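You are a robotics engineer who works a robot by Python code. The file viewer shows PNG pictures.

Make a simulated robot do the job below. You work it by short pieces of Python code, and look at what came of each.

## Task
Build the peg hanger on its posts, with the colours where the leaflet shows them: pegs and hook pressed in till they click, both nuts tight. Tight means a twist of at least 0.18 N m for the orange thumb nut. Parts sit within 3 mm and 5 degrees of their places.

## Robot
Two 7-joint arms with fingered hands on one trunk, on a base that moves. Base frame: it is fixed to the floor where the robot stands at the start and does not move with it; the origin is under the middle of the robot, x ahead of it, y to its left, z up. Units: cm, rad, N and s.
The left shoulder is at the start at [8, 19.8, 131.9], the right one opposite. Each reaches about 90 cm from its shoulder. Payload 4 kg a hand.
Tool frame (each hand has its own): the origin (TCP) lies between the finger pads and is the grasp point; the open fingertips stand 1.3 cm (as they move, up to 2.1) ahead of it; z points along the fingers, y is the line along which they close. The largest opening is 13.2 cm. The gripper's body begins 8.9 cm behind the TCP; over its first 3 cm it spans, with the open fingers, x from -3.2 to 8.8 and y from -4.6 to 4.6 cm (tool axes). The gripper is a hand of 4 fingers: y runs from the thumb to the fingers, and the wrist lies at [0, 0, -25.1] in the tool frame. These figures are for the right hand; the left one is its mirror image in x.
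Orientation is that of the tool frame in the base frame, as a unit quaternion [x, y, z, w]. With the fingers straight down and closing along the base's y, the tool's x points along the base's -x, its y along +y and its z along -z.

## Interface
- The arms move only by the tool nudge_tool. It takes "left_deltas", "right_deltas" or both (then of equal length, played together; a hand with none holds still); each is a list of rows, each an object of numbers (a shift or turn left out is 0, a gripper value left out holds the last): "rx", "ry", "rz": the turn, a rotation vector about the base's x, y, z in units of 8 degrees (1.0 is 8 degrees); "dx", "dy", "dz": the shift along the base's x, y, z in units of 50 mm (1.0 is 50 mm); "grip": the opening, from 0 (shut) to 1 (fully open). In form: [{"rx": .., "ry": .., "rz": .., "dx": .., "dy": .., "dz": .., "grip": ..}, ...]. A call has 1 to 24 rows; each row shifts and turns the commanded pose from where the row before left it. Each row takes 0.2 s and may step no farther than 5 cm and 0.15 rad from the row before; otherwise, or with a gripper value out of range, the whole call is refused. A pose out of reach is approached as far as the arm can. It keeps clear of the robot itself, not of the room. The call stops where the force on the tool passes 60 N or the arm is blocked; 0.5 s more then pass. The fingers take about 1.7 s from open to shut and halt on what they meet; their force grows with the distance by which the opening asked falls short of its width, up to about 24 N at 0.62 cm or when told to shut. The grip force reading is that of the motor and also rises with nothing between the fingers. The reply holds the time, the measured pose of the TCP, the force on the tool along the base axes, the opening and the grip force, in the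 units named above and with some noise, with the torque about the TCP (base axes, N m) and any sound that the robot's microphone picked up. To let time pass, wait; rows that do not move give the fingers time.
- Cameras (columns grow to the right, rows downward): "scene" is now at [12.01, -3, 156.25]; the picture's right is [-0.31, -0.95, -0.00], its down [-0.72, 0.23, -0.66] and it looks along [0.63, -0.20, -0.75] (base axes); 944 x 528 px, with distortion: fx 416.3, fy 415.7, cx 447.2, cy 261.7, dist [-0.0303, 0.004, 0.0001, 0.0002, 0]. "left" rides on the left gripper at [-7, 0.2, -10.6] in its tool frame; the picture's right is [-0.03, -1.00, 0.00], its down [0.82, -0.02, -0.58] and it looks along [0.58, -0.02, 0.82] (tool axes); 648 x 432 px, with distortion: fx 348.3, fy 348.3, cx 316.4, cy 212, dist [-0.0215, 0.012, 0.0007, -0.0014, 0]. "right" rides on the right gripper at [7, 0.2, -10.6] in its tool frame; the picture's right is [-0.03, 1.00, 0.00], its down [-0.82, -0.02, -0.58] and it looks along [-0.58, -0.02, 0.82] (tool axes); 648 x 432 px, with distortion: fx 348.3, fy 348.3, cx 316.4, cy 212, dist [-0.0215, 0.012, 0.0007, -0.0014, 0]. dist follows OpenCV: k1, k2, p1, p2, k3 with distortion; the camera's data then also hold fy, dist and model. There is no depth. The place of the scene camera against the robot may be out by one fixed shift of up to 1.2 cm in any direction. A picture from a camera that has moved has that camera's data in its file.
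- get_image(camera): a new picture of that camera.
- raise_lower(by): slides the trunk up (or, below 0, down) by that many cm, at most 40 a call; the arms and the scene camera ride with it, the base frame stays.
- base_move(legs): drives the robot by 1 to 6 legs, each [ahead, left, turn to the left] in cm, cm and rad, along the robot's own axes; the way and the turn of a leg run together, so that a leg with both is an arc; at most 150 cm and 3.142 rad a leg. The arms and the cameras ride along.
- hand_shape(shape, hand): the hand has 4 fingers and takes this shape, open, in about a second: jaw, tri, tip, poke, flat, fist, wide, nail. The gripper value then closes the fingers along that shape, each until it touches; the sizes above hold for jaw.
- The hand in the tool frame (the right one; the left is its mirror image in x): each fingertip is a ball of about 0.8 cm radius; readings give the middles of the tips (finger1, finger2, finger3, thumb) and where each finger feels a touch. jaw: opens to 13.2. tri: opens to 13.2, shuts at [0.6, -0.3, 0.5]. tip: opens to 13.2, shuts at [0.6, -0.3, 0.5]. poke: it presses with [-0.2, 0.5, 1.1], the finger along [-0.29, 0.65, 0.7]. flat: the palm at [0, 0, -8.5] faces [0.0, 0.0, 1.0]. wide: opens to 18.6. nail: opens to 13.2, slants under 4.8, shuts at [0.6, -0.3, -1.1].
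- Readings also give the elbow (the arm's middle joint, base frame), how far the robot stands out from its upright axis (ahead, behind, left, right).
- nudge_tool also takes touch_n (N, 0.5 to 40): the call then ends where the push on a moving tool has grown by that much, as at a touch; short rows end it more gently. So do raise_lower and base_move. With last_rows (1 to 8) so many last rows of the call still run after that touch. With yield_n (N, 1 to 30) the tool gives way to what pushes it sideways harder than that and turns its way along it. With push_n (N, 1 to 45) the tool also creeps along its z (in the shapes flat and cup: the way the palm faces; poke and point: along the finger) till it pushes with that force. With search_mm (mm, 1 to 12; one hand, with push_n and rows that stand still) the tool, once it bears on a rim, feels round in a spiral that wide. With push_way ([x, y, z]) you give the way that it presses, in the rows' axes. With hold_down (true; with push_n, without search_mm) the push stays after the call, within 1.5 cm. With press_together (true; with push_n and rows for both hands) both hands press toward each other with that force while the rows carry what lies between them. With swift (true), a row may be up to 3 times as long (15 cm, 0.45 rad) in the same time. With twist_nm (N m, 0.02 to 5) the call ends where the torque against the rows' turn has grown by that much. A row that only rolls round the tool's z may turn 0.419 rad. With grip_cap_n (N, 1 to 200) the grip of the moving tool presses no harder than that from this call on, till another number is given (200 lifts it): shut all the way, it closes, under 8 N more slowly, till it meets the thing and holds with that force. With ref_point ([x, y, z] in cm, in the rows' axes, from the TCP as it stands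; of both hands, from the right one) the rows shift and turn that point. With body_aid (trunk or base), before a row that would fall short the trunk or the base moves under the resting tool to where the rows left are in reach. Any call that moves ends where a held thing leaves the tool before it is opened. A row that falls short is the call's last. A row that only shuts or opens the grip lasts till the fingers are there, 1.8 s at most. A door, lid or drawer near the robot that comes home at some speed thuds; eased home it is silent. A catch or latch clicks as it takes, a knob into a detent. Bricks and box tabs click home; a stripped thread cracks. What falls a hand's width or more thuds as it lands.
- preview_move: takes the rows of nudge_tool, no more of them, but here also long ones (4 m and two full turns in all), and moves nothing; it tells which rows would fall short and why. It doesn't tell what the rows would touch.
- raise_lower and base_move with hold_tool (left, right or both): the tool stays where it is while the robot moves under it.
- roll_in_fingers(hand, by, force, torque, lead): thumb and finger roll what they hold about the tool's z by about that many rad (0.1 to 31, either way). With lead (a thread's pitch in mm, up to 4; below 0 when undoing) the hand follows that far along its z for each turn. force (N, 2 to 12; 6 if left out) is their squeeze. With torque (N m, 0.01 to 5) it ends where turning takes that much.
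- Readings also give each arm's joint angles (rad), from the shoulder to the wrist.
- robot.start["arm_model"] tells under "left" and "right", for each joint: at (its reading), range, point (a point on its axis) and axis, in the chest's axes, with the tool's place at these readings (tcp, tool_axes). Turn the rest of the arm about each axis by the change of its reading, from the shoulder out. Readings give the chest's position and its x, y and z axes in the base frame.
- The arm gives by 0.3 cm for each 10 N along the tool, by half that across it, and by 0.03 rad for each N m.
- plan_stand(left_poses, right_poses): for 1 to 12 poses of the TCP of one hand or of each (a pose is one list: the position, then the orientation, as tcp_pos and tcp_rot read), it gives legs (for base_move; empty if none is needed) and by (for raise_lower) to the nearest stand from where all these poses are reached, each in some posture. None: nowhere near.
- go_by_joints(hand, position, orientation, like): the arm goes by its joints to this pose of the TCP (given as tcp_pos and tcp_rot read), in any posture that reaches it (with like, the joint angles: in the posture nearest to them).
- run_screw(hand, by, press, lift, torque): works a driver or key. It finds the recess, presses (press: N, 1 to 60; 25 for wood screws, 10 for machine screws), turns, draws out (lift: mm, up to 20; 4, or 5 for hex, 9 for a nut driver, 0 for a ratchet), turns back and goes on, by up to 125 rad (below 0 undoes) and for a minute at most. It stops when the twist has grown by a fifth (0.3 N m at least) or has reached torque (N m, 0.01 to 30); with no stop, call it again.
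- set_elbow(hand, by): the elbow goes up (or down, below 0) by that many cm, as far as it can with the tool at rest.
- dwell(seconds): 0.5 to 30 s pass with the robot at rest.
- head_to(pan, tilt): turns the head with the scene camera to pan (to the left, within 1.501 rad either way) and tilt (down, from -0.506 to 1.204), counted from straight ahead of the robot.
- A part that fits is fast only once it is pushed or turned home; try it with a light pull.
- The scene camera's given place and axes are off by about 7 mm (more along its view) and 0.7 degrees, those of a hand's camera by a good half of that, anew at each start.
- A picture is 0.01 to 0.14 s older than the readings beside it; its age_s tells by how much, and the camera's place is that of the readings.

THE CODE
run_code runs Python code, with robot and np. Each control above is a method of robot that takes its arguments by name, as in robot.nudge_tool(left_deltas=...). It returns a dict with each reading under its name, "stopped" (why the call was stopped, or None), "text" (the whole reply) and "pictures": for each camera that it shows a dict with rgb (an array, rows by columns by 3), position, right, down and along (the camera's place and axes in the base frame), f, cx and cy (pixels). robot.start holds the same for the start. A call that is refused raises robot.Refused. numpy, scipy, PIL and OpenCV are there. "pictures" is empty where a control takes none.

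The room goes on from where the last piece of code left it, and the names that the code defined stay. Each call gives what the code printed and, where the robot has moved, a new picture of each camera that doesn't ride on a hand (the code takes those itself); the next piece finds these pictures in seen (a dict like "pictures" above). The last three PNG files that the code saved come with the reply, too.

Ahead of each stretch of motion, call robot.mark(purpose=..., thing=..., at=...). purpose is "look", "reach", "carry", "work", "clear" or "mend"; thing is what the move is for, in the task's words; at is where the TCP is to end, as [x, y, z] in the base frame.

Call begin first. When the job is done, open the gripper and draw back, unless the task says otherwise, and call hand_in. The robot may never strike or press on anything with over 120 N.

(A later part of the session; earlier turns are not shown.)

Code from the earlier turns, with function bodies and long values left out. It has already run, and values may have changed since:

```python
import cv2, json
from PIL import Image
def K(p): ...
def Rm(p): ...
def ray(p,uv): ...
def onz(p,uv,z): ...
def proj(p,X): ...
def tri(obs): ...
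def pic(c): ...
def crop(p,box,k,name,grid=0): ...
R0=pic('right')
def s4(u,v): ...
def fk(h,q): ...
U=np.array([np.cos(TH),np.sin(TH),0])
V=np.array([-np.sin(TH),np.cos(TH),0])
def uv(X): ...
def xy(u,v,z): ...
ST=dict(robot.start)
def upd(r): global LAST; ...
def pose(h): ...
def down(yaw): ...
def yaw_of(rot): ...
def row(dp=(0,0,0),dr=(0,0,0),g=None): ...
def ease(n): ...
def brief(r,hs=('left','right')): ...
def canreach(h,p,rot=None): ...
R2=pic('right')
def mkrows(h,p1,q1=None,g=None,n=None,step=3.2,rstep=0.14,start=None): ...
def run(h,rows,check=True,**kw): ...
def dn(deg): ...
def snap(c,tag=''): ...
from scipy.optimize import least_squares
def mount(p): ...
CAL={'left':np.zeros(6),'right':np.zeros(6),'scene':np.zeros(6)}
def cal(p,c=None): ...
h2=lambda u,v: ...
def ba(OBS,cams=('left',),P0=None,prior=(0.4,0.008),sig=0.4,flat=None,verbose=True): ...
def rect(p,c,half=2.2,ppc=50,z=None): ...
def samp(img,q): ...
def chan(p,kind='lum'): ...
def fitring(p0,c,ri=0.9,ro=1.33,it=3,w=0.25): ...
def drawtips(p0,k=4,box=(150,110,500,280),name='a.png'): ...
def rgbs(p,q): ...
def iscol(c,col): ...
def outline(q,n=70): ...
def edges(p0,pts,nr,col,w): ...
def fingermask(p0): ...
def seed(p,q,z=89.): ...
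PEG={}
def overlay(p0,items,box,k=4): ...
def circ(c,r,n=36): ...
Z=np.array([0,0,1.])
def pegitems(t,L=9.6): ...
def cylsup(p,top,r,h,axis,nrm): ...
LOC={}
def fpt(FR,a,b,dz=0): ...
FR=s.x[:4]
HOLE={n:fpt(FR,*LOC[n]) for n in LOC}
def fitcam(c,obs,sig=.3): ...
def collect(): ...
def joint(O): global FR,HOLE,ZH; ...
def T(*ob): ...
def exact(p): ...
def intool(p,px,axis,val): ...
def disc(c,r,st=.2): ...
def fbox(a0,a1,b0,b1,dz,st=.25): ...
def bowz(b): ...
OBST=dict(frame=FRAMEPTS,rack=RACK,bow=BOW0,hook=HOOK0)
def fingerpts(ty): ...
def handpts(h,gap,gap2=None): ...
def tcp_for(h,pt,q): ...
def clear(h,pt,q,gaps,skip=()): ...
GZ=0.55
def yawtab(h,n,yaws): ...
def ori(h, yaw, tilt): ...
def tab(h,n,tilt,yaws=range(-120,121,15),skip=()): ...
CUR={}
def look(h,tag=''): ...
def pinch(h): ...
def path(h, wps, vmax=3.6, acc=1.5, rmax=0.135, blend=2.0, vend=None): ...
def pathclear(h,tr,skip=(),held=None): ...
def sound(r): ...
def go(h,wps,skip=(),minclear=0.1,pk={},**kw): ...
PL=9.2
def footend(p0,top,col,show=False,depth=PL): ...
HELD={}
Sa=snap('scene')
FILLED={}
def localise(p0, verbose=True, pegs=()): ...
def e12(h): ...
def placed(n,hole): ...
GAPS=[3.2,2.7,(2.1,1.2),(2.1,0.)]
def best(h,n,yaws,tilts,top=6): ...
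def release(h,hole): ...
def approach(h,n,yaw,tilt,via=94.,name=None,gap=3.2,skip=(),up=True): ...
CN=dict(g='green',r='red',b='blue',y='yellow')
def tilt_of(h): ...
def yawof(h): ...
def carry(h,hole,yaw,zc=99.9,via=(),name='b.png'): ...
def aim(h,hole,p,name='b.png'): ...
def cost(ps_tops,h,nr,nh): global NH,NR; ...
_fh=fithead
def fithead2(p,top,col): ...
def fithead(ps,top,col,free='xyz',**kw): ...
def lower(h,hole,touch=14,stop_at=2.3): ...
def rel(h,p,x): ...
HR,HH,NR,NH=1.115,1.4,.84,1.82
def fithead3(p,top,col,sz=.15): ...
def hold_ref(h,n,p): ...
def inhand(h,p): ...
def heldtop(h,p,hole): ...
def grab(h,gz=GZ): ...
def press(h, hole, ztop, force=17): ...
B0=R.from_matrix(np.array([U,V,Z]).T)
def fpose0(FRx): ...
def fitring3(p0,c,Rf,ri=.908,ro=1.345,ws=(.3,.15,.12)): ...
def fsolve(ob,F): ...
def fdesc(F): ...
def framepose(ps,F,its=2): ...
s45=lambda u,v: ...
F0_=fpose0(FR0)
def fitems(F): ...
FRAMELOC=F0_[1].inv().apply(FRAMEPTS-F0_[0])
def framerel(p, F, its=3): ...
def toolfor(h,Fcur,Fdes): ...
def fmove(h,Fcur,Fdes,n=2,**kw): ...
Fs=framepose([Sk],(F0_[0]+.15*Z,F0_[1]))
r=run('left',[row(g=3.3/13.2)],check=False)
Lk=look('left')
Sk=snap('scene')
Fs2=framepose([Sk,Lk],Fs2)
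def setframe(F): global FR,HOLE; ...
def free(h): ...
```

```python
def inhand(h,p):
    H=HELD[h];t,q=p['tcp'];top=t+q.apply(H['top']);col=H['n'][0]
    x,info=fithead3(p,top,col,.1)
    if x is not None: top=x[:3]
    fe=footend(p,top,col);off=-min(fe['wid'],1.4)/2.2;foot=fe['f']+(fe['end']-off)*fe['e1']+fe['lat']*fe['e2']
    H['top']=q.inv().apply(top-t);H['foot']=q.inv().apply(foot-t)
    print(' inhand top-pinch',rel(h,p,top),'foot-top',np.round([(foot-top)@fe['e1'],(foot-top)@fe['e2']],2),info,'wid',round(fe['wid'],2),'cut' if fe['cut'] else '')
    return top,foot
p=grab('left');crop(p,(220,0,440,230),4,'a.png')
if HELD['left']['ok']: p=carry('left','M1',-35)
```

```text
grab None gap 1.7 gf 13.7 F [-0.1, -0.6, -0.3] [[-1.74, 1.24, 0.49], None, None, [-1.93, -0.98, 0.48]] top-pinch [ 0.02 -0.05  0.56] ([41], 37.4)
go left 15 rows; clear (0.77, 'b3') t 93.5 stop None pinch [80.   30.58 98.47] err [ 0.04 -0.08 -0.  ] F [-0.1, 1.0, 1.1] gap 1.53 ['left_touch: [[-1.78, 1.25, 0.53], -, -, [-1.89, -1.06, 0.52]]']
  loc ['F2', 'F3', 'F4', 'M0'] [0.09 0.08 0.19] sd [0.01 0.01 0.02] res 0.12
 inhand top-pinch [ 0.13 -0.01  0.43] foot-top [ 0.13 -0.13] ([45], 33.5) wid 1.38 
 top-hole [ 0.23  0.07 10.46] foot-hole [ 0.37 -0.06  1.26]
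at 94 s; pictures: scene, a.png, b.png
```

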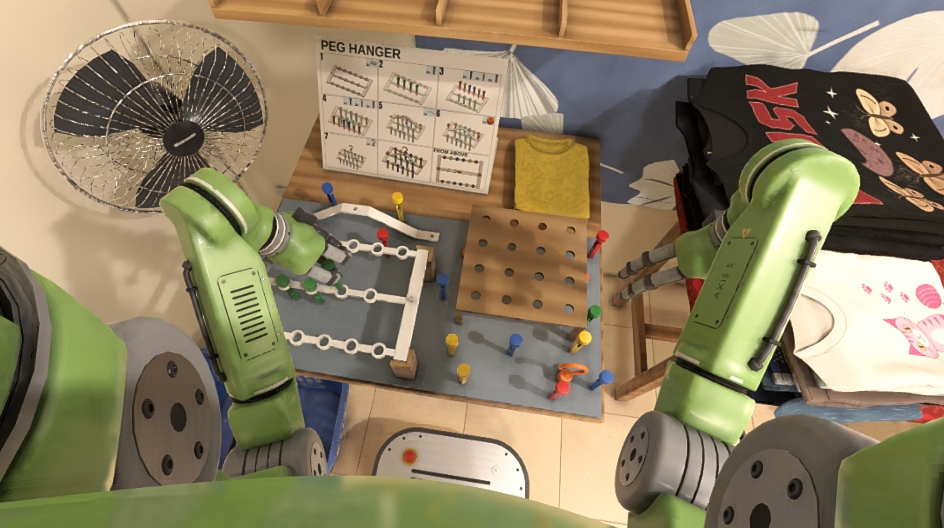

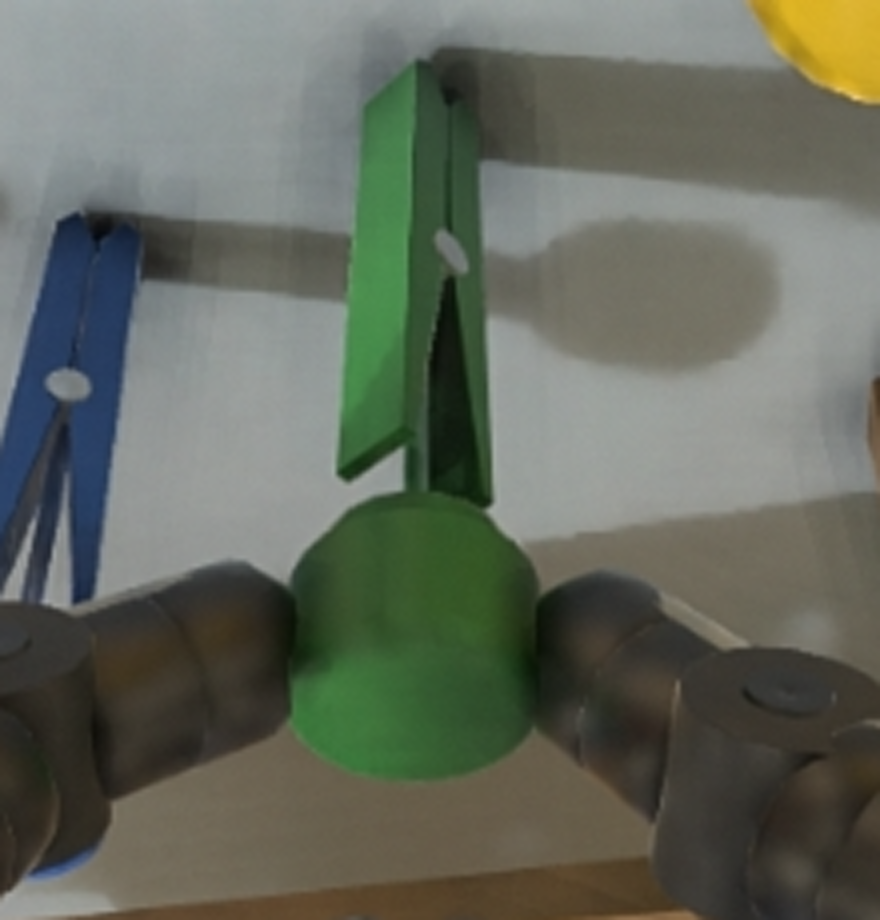

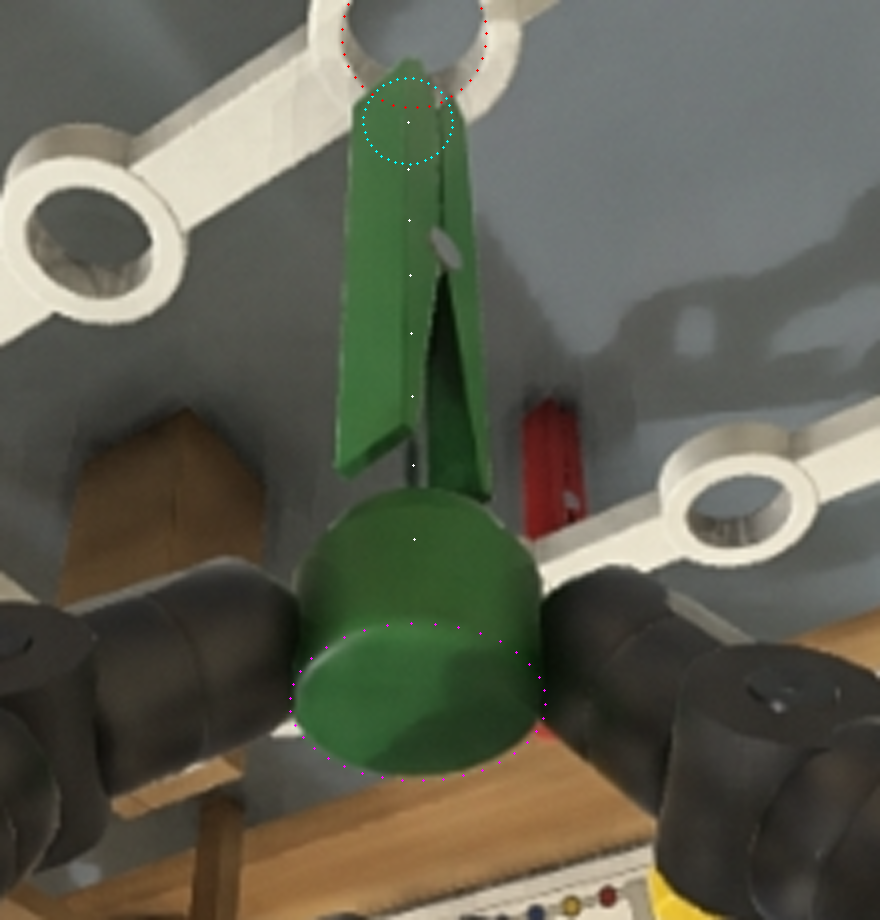

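```python
import inspect
def footend(p0,top,col,show=False,depth=PL):
    p=cal(p0);f=np.array(top)-depth*Z;e1=f-p['position'];e1[2]=0;e1/=np.linalg.norm(e1);e2=np.cross(Z,e1)
    a=np.arange(-2.2,2.5,.02);b=np.arange(-1.8,1.8,.02);A,B=np.meshgrid(a,b,indexing='ij')
    q=proj(p,f+A.reshape(-1,1)*e1+B.reshape(-1,1)*e2).reshape(len(a),len(b),2)
    C=rgbs(p0,q);m=(iscol(C,col)&(q[...,1]>0)).astype(np.uint8)
    m=cv2.morphologyEx(m,cv2.MORPH_CLOSE,np.ones((9,9),np.uint8));m=cv2.morphologyEx(m,cv2.MORPH_OPEN,np.ones((4,4),np.uint8))
    n,lab=cv2.connectedComponents(m);w=lab[a>1.0][:,np.abs(b)<.8];w=w[w>0]
    if not len(w): return None
    m=lab==np.bincount(w).argmax();cov=m.sum(1)*.02;i=np.argmax(cov>.1)
    rows=[j for j in range(i+35,min(i+60,len(a))) if m[j].any()];lat=np.median([(b[m[j]].min()+b[m[j]].max())/2 for j in rows]);wid=np.median([np.ptp(b[m[j]]) for j in rows])
    return dict(end=a[i],lat=lat,wid=wid,e1=e1,e2=e2,f=f,cut=bool(q[max(i-3,0),len(b)//2,1]<1))
p=aim('left','M1',p,'b.png')
def press(h,hole,ztop,force=17):
    c=HOLE[hole];p0=pinch(h);up=ztop+1.3-p0[2]+max(ST[h+'_force'][2],0)*.04;dxy=np.r_[(c-p0)[:2],0]
    robot.mark(purpose='work',thing=CN[HELD[h]['n'][0]]+' peg',at=list(tcp_for(h,c+2.1*Z,CUR[h][1])))
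    r=run(h,[row(g=2.9/13.2),row(up*.55*Z),row(up*.45*Z+dxy),row(g=0.015)],check=False)
    p=look(h);print(' over',uv(pinch(h)-c),'gap',ST[h+'_finger_gap'],r.get(h+'_touch'),ST[h+'_force'])
    if r.get(h+'_touch') and any(t is not None for t in r[h+'_touch']): print('TOUCHING');return p,r
    D=pinch(h)[2]-(c[2]+1.4+.7)+1.1;n=int(np.ceil(D/.6))
    r=run(h,[row(-D/n*Z)]*n,check=False,touch_n=force);p=look(h)
    print(' press',r['clock'],'HEARD',r.get('heard'),'|',(r['stopped'] or '')[:40],ST[h+'_force'],uv(pinch(h)-c),np.array(ST[h+'_fingertips'])[[0,3]].tolist(),'gf',ST[h+'_grasp_force'])
    if r.get('heard') and 'snap' in str(r.get('heard')): placed(HELD[h]['n'],hole)
    return p,r
def insert(h,hole):
    p,t,r=lower(h,hole,touch=12,stop_at=3.3);a=crop(p,(220,0,440,230),3,None);d=t-HOLE[hole]
    if r['stopped'] or d[2]>4.2 or np.linalg.norm(d[:2])>.45:
        Image.fromarray(a).save('a.png');print('CHECK');return False
    p,r=press(h,hole,t[2]);Image.fromarray(np.hstack([a,crop(p,(220,0,440,230),3,None)])).save('a.png');return hole in FILLED
print(insert('left','M1'))
```

```text
loc ['F2', 'F3', 'F4', 'M0'] [0.09 0.08 0.19] sd [0.01 0.01 0.02] res 0.11
 inhand top-pinch [ 0.13 -0.01  0.43] foot-top [ 0.06 -0.11] ([45], 34.1) wid 1.42 
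 top-hole [ 0.24  0.07 10.46] foot-hole [ 0.3  -0.04  1.26]
  loc ['M1'] [ 0.03 -0.12  0.06] sd [0.05 0.07 0.1 ] res 0.02
lower 96.8 None [0.3, -0.8, 7.0] None
  top-hole e1,e2,z [-0.   -0.08  3.7 ] top-pinch [ 0.08 -0.08  0.64] ([43], 34.5)
 over [0.   0.08 5.06] gap 0.0 None [-0.1, -0.2, -0.7]
 press 103.4 HEARD snap | stopped in row 7 (left hand): the force  [1.5, -0.8, 3.4] [0.08 0.05 2.23] [[-1.76, 0.65, 0.5], [-1.79, -0.3, 0.41]] gf 24.5
True
at 103 s; pictures: scene, b.png, a.png
```

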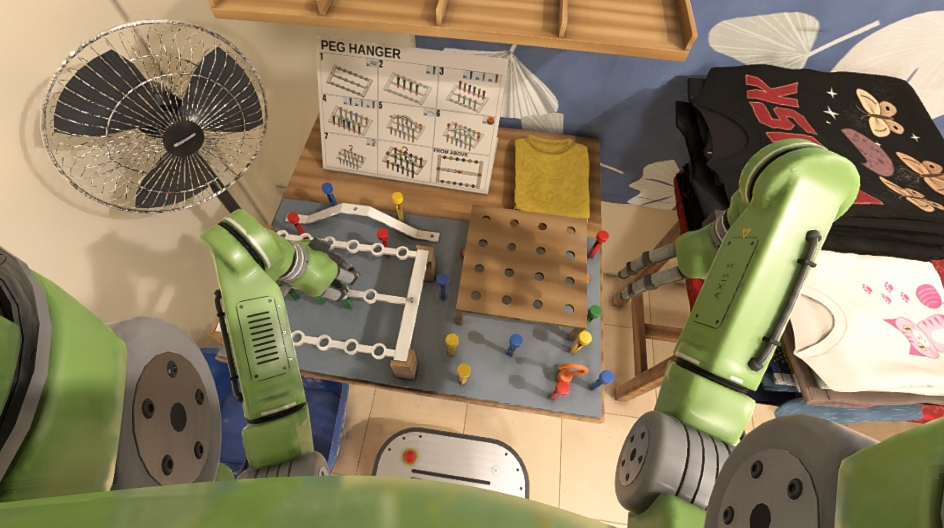

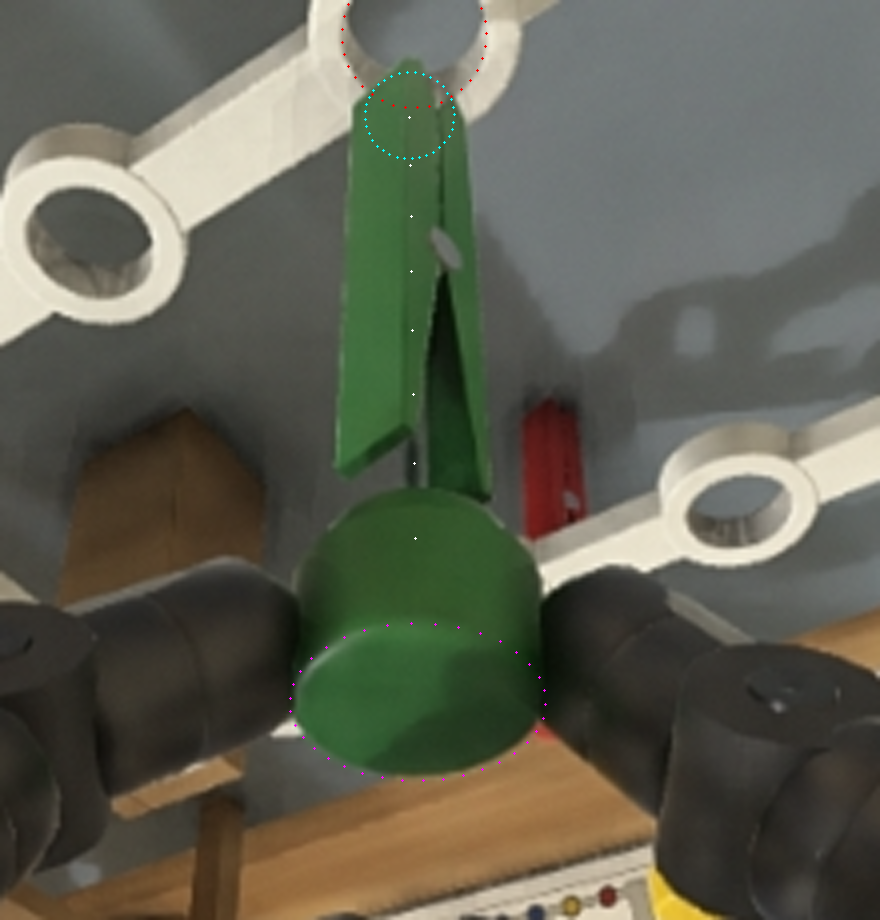

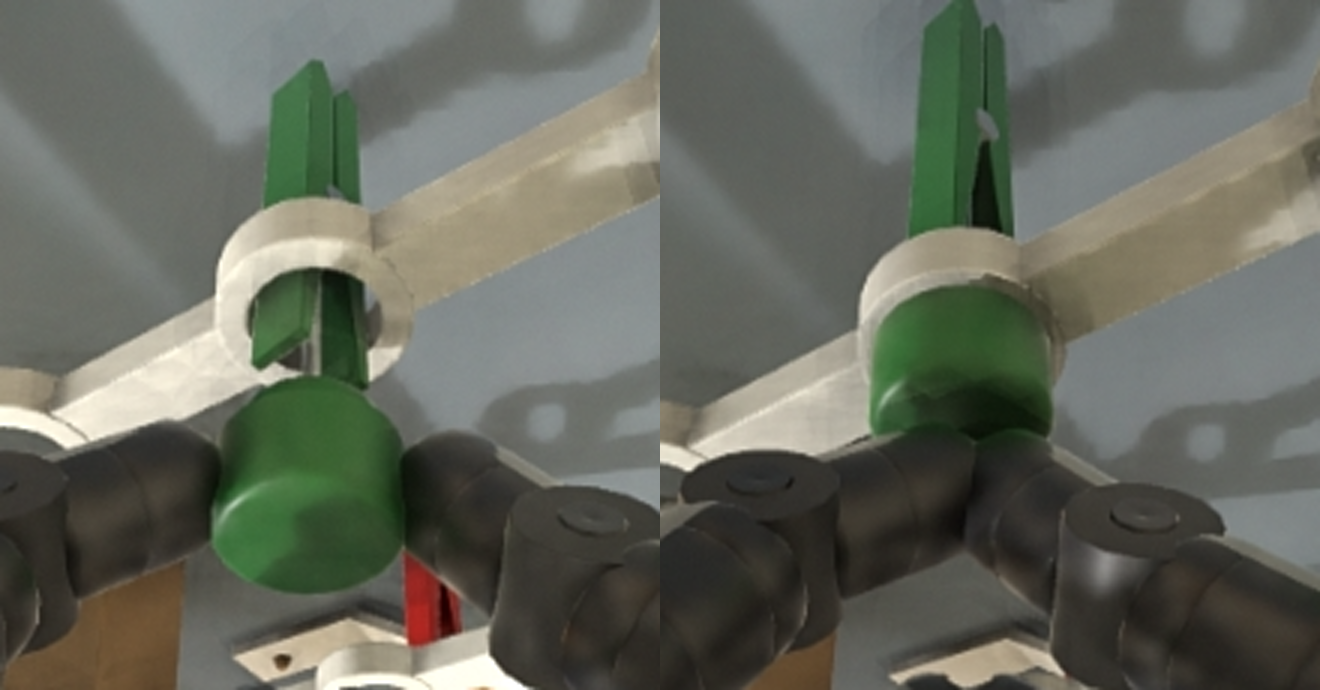

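```python
def leave(h):
    # first way-point after a press: straight up, opening; only if the tips are shut on each other above the head
    tp=np.array(ST[h+'_fingertips']);assert tp[0,1]-tp[3,1]<1.5 or LAST.get(h+'_touch') is None,'may be pinching'
    p0=pinch(h);return (p0+1.6*Z,None,3.2)
robot.mark(purpose='clear',thing='green peg',at=list(xy(86,53,96)))
w=leave('left');p0=pinch('left')
Lp=go('left',[w,(np.r_[p0[:2],94.5],),(xy(85,52,95),ori('left',-15,15))],skip=('inM1',))
def pv(h,wps):
    rows,tr=path(h,wps,vmax=7,acc=7,rmax=.3,blend=1.);t=robot.preview_move(**{h+'_deltas':rows[:24]})['text'].split('\n')[0];return len(rows),t
look('right')
g=PEG['g4']-GZ*Z
for y,tl,y2 in ((90,25,50),(-90,5,-40),(-90,5,40)):
    q=ori('right',y,tl);q2=ori('right',y2,tl);m=HOLE['M0']
    print(y,tl,pv('right',[(g+6*Z,q,3.2),(g,),(g+11.8*Z,),(m+11.2*Z,q2),(m+2*Z,)]))
```

```text
go left 10 rows; clear (1.46, 'frame') t 106.4 stop None pinch [84.85 52.06 94.88] err [-0.15  0.06 -0.12] F [0.3, 0.2, 0.8] gap 3.25 []
90 25 (18, 'every row is in reach')
-90 5 (18, 'every row is in reach')
-90 5 (19, 'every row is in reach')
at 106 s; pictures: scene
```

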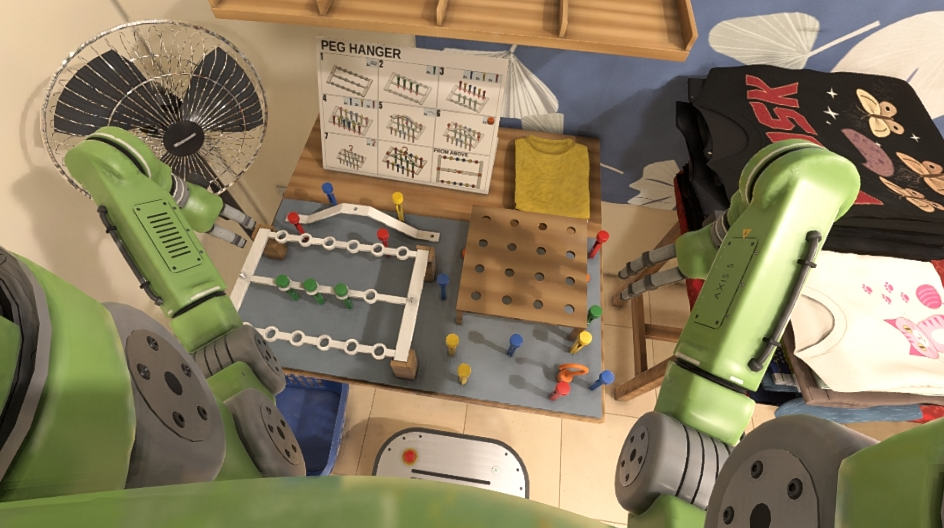

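```python
g=PEG['g4']-GZ*Z;q=ori('right',90,25)
robot.mark(purpose='reach',thing='green peg',at=list(tcp_for('right',g,q)))
R4=go('right',[(g+8.5*Z-2*V,ori('right',70,20),3.2)])
crop(R4,(0,0,648,432),2,'right.png');crop(Lp,(0,0,648,432),2,'left.png')
```

```text
go right 10 rows; clear (7.28, 'g4') t 109.5 stop None pinch [ 82.52 -18.35  96.79] err [0.04 0.08 0.24] F [0.6, 0.2, -0.3] gap 3.25 []
at 110 s; pictures: scene, right.png, left.png
```

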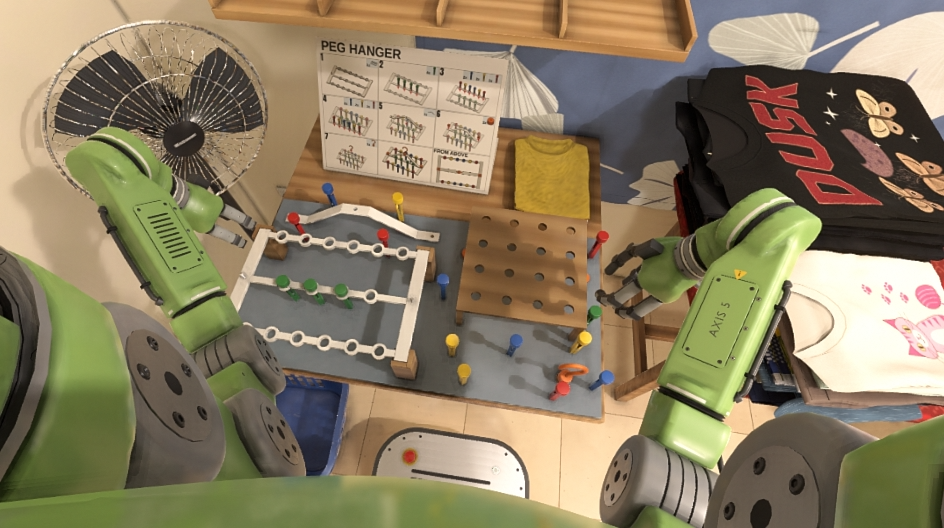

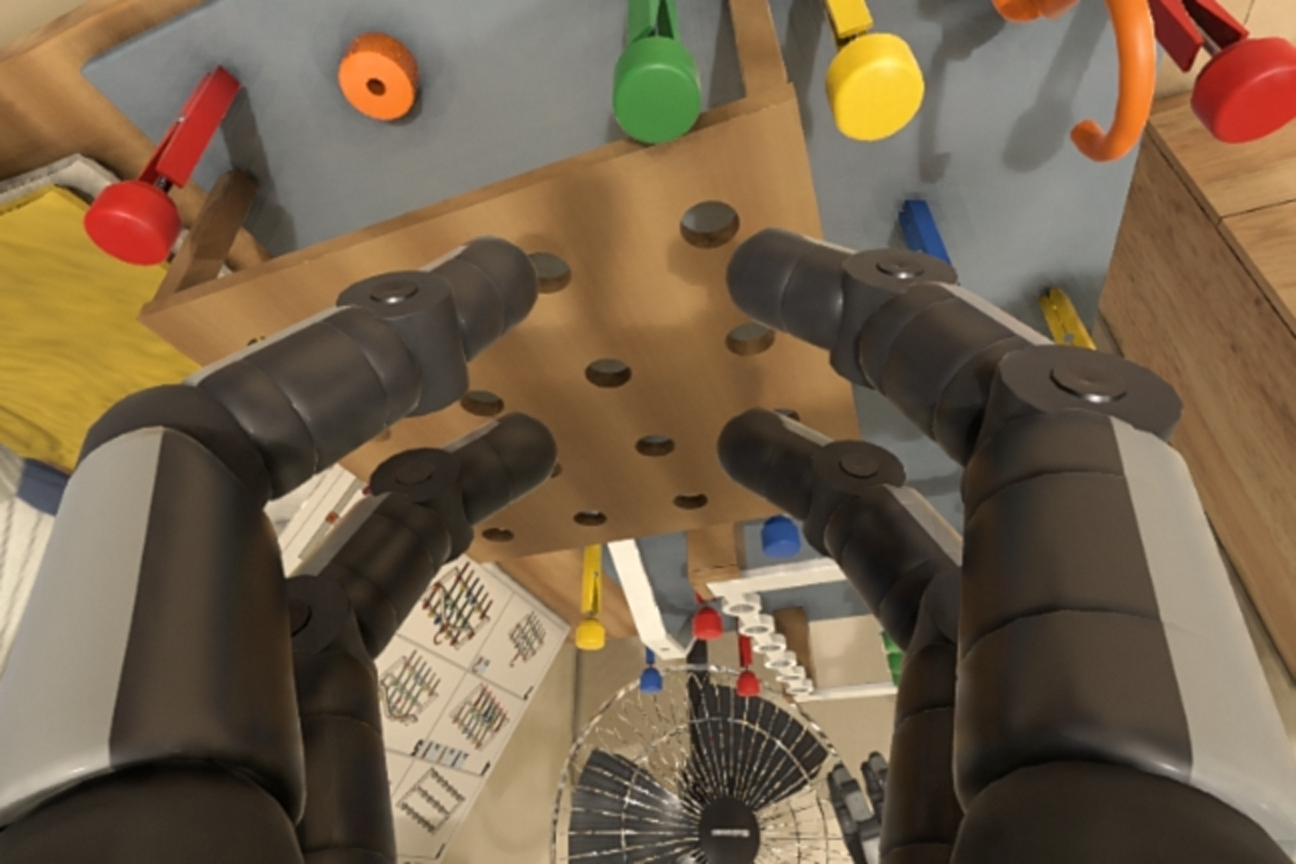

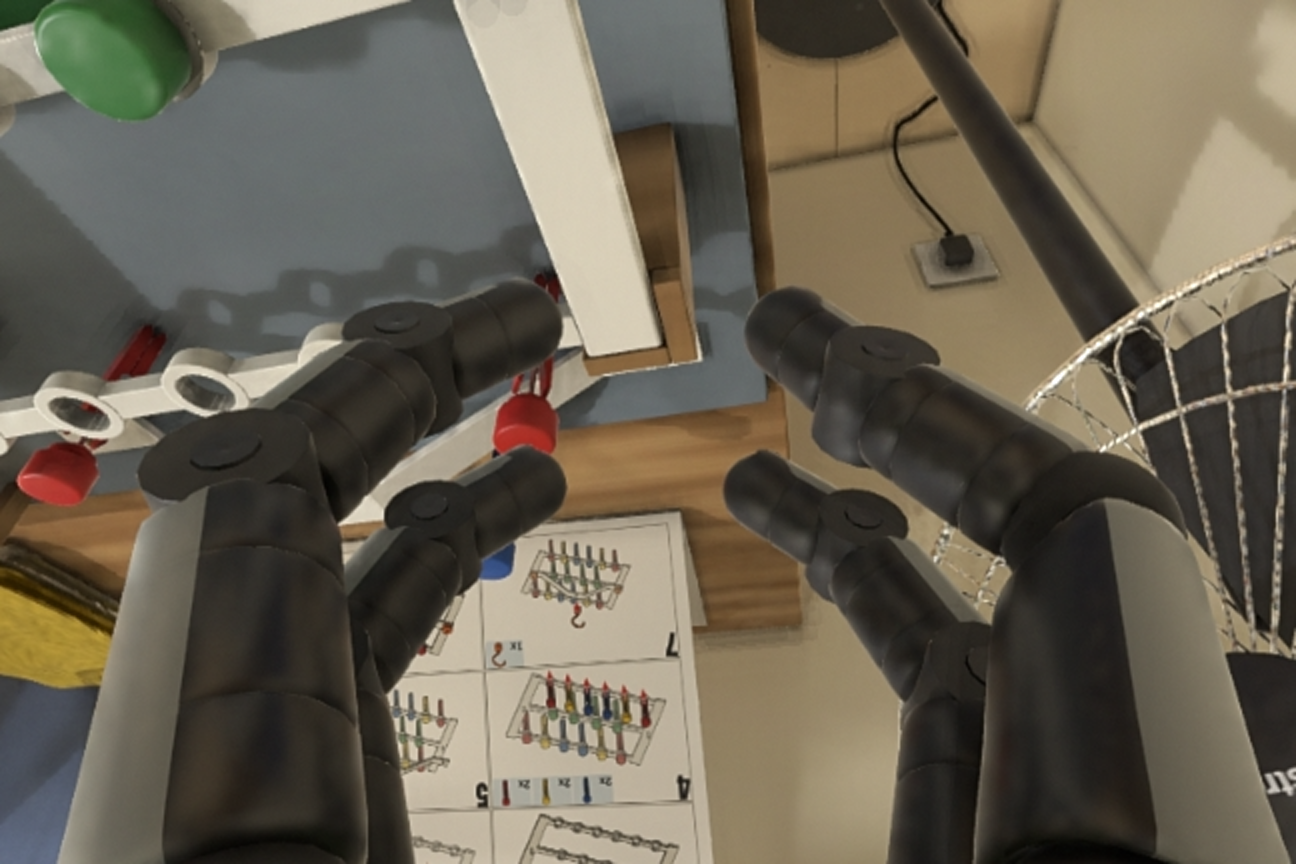

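```python
hubs=[((397,323),-2.72,(901,268)),((884,349),-2.72,(394,291)),((430,506),.88,(858,464)),((863,515),.88,(415,472)),((225,452),-2.72,(1089,382))]
HB=[(intool(Lp,h2(*a),0,x)*[-1,1,1],h2(*b)) for a,x,b in hubs]
def calright():
    O=[]
    for p,ns in ((R4,'g4 y4 r4 r3 y1 b1 r1 r2 b2'),(R2,'g4 y4 r4'),(R0,'g4')):
        for n in ns.split():
            x,info=_fh([p],PEG[n],n[0],'xyz' if n in('y1','b1','r1','r2','b2') and False else 'xy',ws=(6,4,3,2))
            if x is not None and info[0][0]>22: O.append((p,n,proj(cal(p),x[:3])))
    pics=[R4,R2,R0];t,q=exact(R4);ns=['g4','y4','r4','r3']
    def f(x):
        r=[]
        for p,n,px in O:
            i=[k for k,z in enumerate(pics) if z is p][0];X=PEG[n]-x[6+3*i:9+3*i]+(np.r_[x[15+2*ns.index(n):17+2*ns.index(n)],0] if n in ns else 0)
            r.append((proj(cal(p,x[:6]),X)-px)/.5)
        r.append(((proj(cal(R4,x[:6]),t+q.apply([a for a,b in HB]))-[b for a,b in HB])/1.2).ravel())
        return np.r_[np.concatenate(r),x[:3]/.3,x[3:6]/.006,x[6:15]/.1,x[15:]/.07]
    s=least_squares(f,np.r_[CAL['right'],np.zeros(17)],loss='soft_l1',x_scale='jac');CAL['right']=s.x[:6];sd=np.sqrt(np.diag(np.linalg.inv(s.jac.T@s.jac)))
    print(s.x[:3],np.degrees(s.x[3:6]),'sd',sd[:3],np.degrees(sd[3:6]),'shifts',s.x[6:15],'pegs',s.x[15:],[o[1] for o in O]);print(s.fun[:2*len(O)+10])
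    for k,n in enumerate(ns): PEG[n]=PEG[n]+np.r_[s.x[15+2*k:17+2*k],0]*.5
calright();calright()
for p in (R4,R2,R0): p.pop('_fm',None)
for p,h in ((R4,'right'),(Lp,'left')): p['tips']=np.array([[sx*1.8,sy*2.42,.5] for sx in(1,-1) for sy in(1,-1)])
Image.fromarray(np.vstack([drawtips(R4,name=None,box=(180,100,470,270)),drawtips(Lp,name=None,box=(180,120,470,290))])).save('a.png')
```

```text
[-0.13  0.23  0.15] [-0.24  0.1   0.  ] sd [0.03 0.02 0.04] [0.08 0.12 0.11] shifts [ 0.05  0.03 -0.08  0.04  0.24  0.08 -0.02  0.14  0.04] pegs [ 0.03 -0.09  0.   -0.06 -0.   -0.06  0.    0.04] ['g4', 'y4', 'r4', 'r3', 'y1', 'b1', 'r1', 'r2', 'b2', 'g4', 'y4', 'r4', 'g4']
[ 0.86 -0.12 -0.43 -0.16  0.11  0.4  -0.11 -0.26  1.42 -0.22 -0.9   1.69 -0.48 -1.02  0.07 -0.11 -0.83  0.55 -0.08  0.96  0.53 -0.38 -0.16 -0.24  0.52  0.03
 -0.62 -0.55  0.2  -0.43  0.78 -0.04 -0.57  0.04 -0.3   0.87]
[-0.13  0.23  0.15] [-0.23  0.11  0.02] sd [0.03 0.02 0.04] [0.08 0.11 0.11] shifts [ 0.05  0.02 -0.07  0.05  0.22  0.07 -0.02  0.13  0.04] pegs [ 0.02 -0.06  0.01 -0.04 -0.   -0.04 -0.01  0.02] ['g4', 'y4', 'r4', 'r3', 'y1', 'b1', 'r1', 'r2', 'b2', 'g4', 'y4', 'r4', 'g4']
[ 0.65 -0.11 -0.36 -0.27  0.09  0.39 -0.12 -0.16  1.49 -0.2  -0.86  1.77 -0.45 -1.03  0.14 -0.11 -0.77  0.54 -0.08  0.83  0.59 -0.28 -0.21 -0.28  0.49  0.03
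 -0.62 -0.56  0.22 -0.41  0.78 -0.05 -0.56  0.06 -0.29  0.83]
at 110 s; pictures: a.png
```

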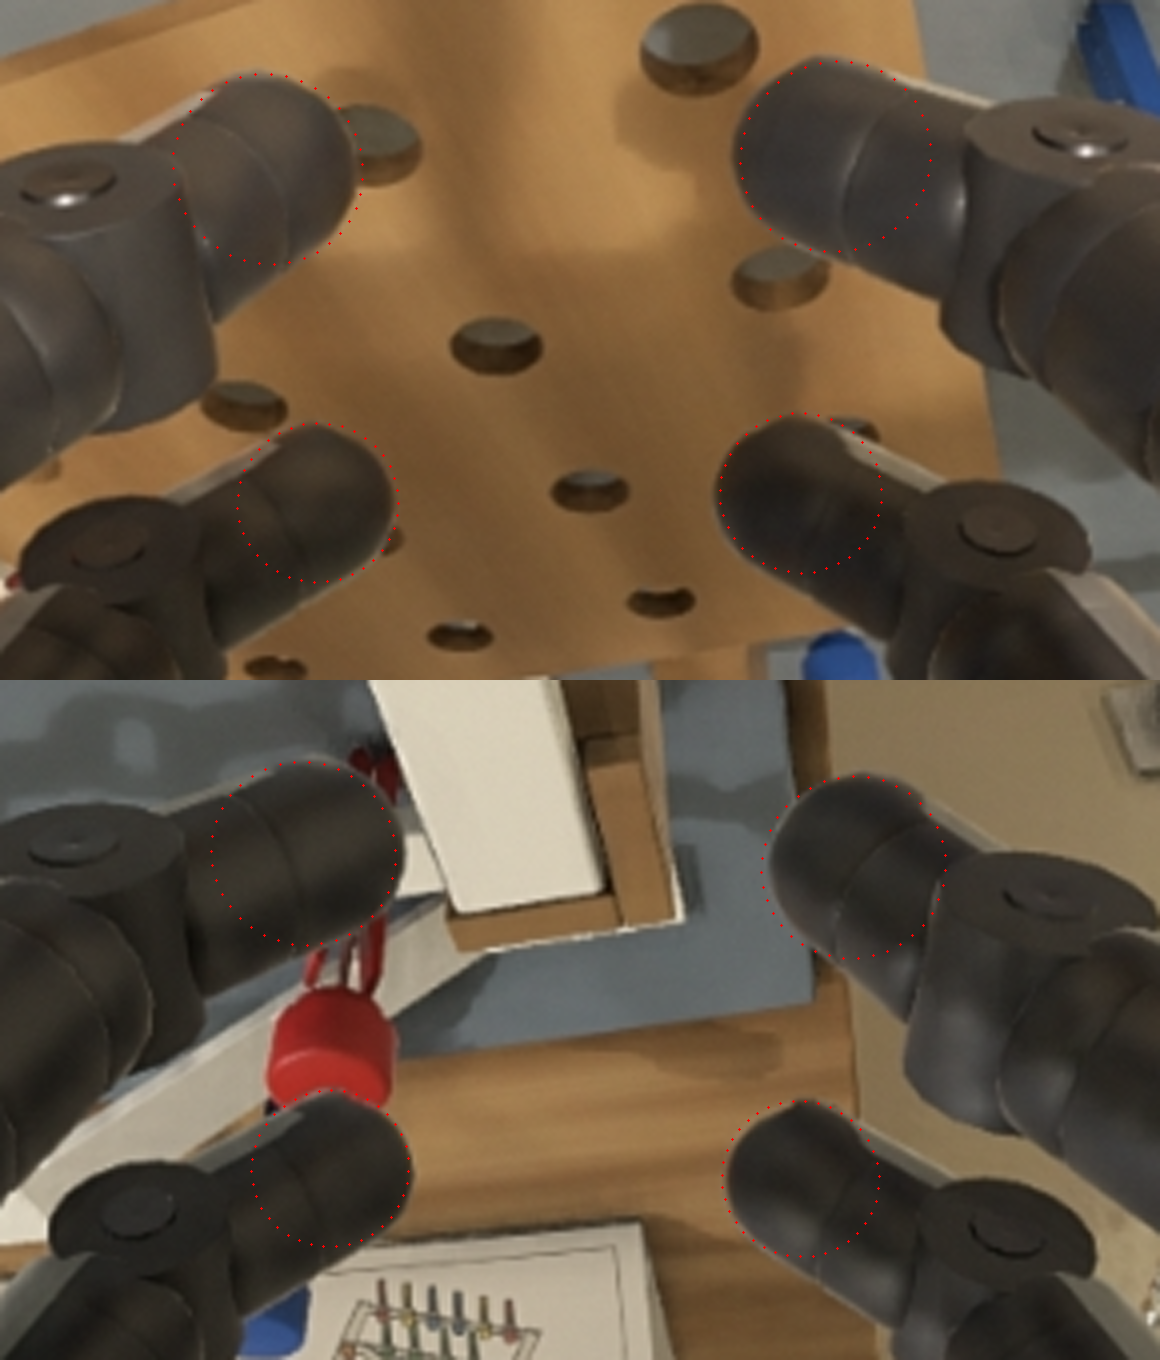

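```python
def pre(h,n,yaw,tilt,wps=(),skip=(),gap=3.2):
    q=ori(h,yaw,tilt);g=PEG[n]-GZ*Z
    robot.mark(purpose='reach',thing=CN[n[0]]+' peg',at=list(tcp_for(h,g,q)))
    p=go(h,list(wps)+[(g+2.6*Z,q,gap)],skip=skip)
    localise(p);CUR[h]=p['tcp']
    x,fe=hold_ref(h,n,p);HELD[h]['peg']=x;print(' peg seen',uv(x),'vs',uv(x-PEG[n]),'clear',clear(h,g,q,GAPS,skip=(n,)))
    Image.fromarray(overlay(p,pegitems(x,9.2),(170,0,480,300),3)).save('a.png');HELD[h]['sure']=np.linalg.norm(x-PEG[n])<.45
    return p
R5=pre('right','g4',90,25)
d=HELD['right']['peg']-PEG['g4']
edge=np.array([xy(a+(-15.05-8.8)*.017,-15.05-(a-79.5)*.017,88.25) for a in np.linspace(79.5,102.7,60)])+d
Image.fromarray(overlay(R5,pegitems(HELD['right']['peg'],9.2)+[(edge,(255,0,0))],(100,0,550,300),3)).save('a.png')
```

```text
go right 4 rows; clear (1.6, 'g4') t 110.8 stop None pinch [ 82.44 -16.73  90.46] err [-0.09 -0.24 -0.19] F [0.0, 0.2, 0.3] gap 3.25 []
  no landmarks
  fit ([66], 48.8)
 peg seen [ 82.5  -16.71  88.51] vs [-0.03 -0.21 -0.09] clear (0.53, 'rack')
at 111 s; pictures: scene, a.png
```

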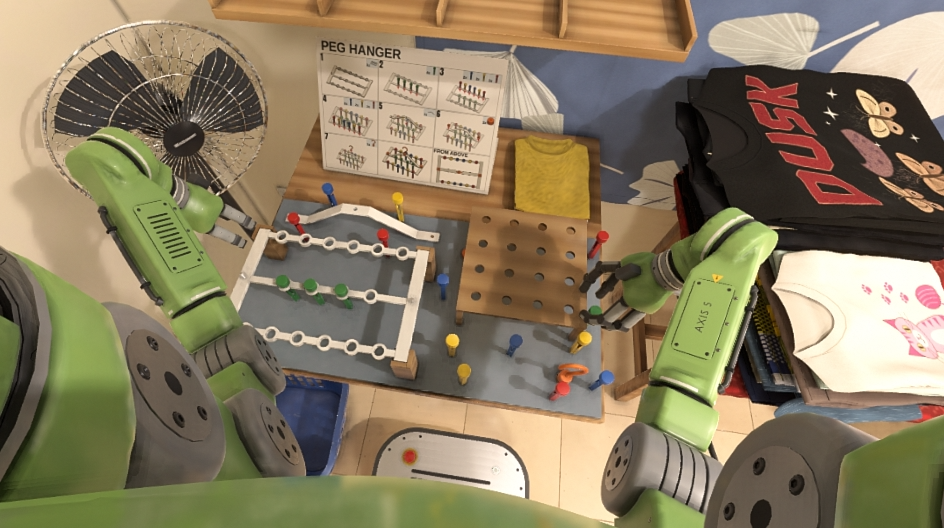

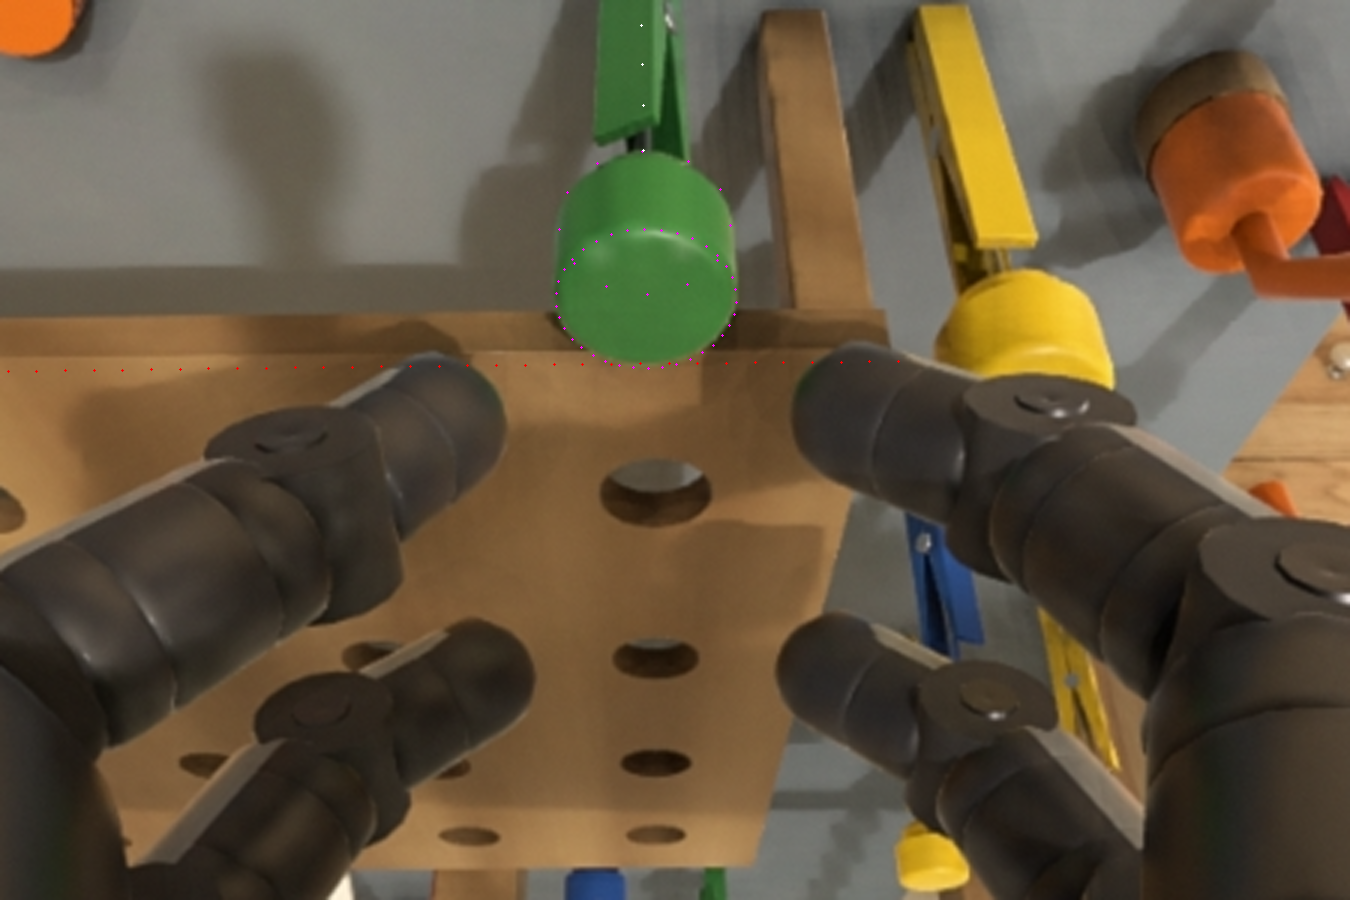

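```python
p=grab('right');crop(p,(210,0,430,230),4,'a.png')
if HELD['right']['ok']: p=carry('right','M0',45)
```

```text
grab None gap 1.72 gf 15.3 F [0.1, 0.9, -0.7] [[1.84, 1.08, 0.44], None, None, [1.82, -1.12, 0.46]] top-pinch [-0.07 -0.07  0.64] ([42], 25.6)
go right 18 rows; clear (0.35, 'rack') t 117.1 stop None pinch [79.82 25.35 98.82] err [-0.04  0.2   0.35] F [-1.2, 0.3, 0.3] gap 1.64 ['right_touch: [[1.85, 1.14, 0.5], -, -, [1.79, -1.14, 0.5]]']
  loc ['F0', 'F1', 'F4'] [ 0.3   0.01 -0.04] sd [0.03 0.01 0.04] res 0.42
 inhand top-pinch [-0.05 -0.07  0.57] foot-top [ 0.52 -0.24] ([41], 35.1) wid 0.92 cut
 top-hole [ 0.28 -0.1  10.73] foot-hole [ 0.79 -0.35  1.53]
at 117 s; pictures: scene, a.png, b.png
```

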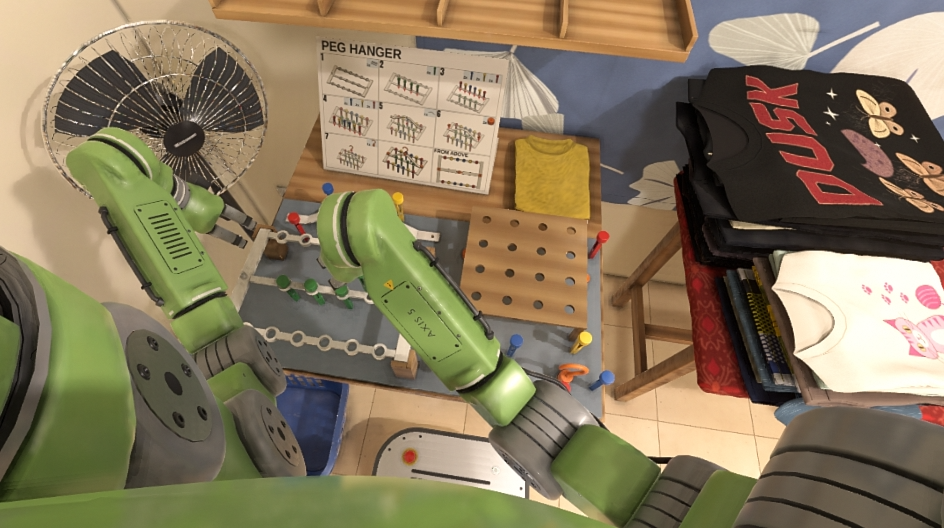

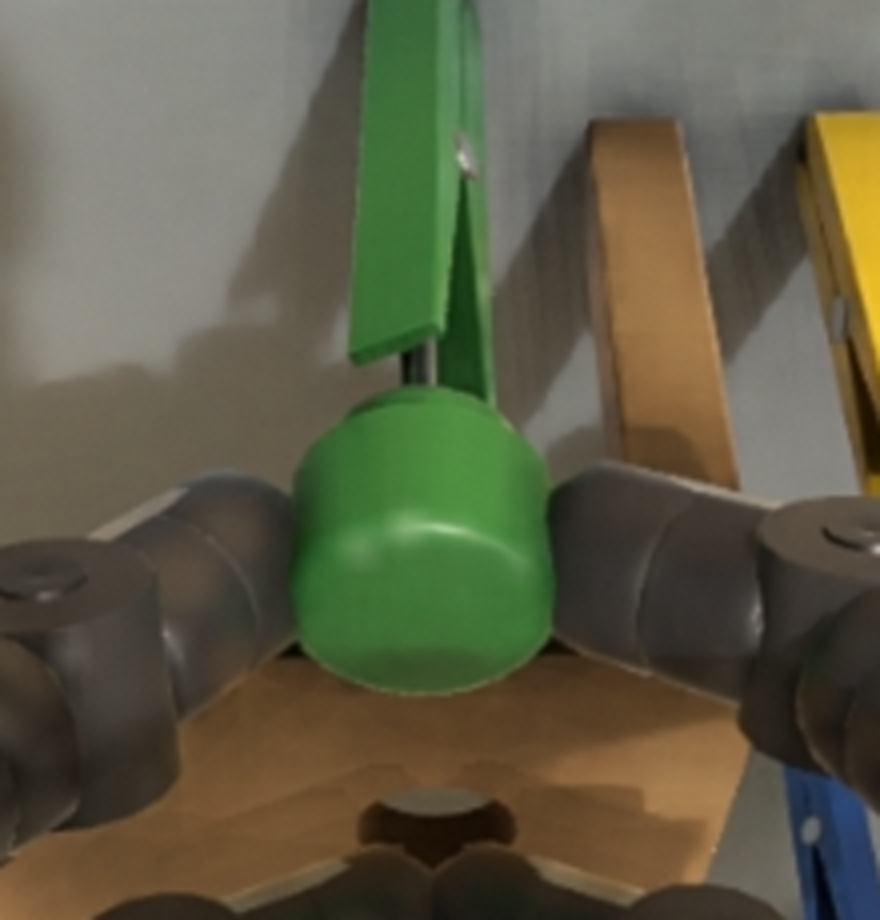

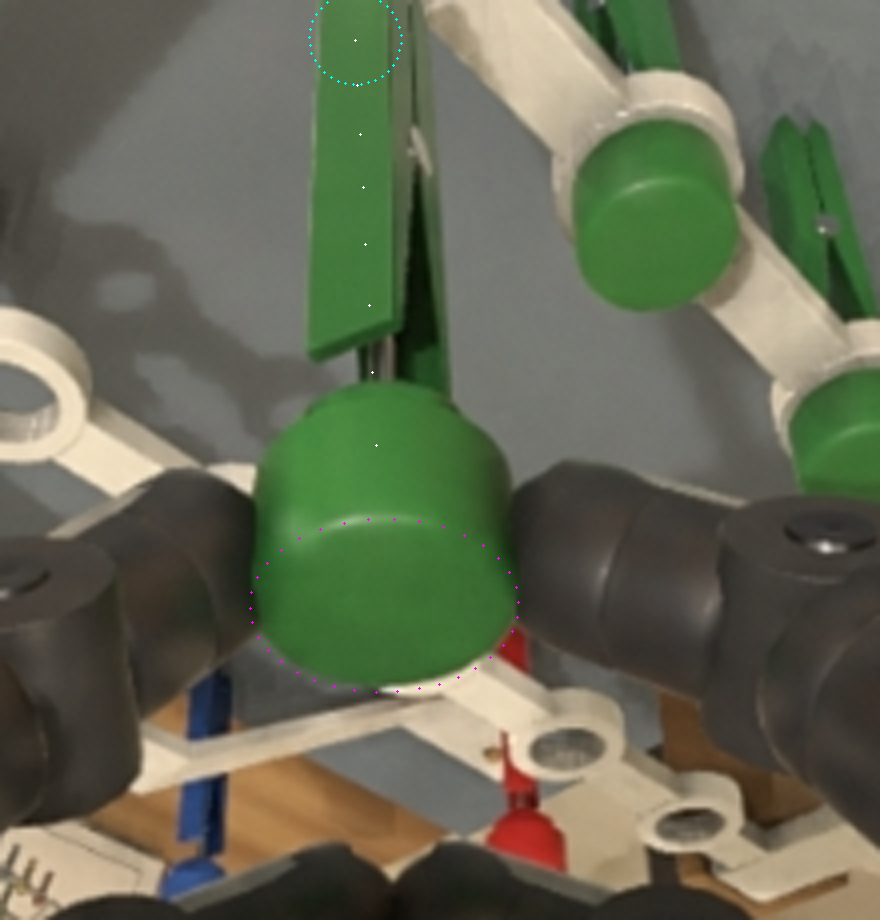

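```python
def seatedfit(p,hole):
    global NH
    nh=NH;NH=0
    try: x,info=_fh([p],HOLE[hole]+HH*Z,FILLED[hole][0],'xy',ws=(6,4,2))
    finally: NH=nh
    return x,info
for k in FILLED:
    x,info=seatedfit(p,k)
    if x is not None: print(k,uv(x[:3]-HOLE[k]),info)
it=[(circ(HOLE[k]+HH*Z,HR),(255,0,255)) for k in FILLED]+[(circ(HOLE[k],.91),(255,0,0)) for k in HOLE if k not in FILLED]
Image.fromarray(overlay(p,it,(100,0,550,260),3)).save('a.png');print(ST['right_tcp_pos'],CUR['right'][0],p['pos0'],p['position'])
```

```text
M3 [ 0.04 -0.07  1.4 ] ([22], 0.54)
M2 [0.08 0.02 1.4 ] ([56], 0.13)
M1 [ 0.01 -0.07  1.4 ] ([70], 0.25)
[85.15, -0.14, 99.91] [85.3  -0.14 99.99] [ 75.31  -4.8  106.71] [ 75.6   -4.88 106.67]
at 117 s; pictures: a.png
```

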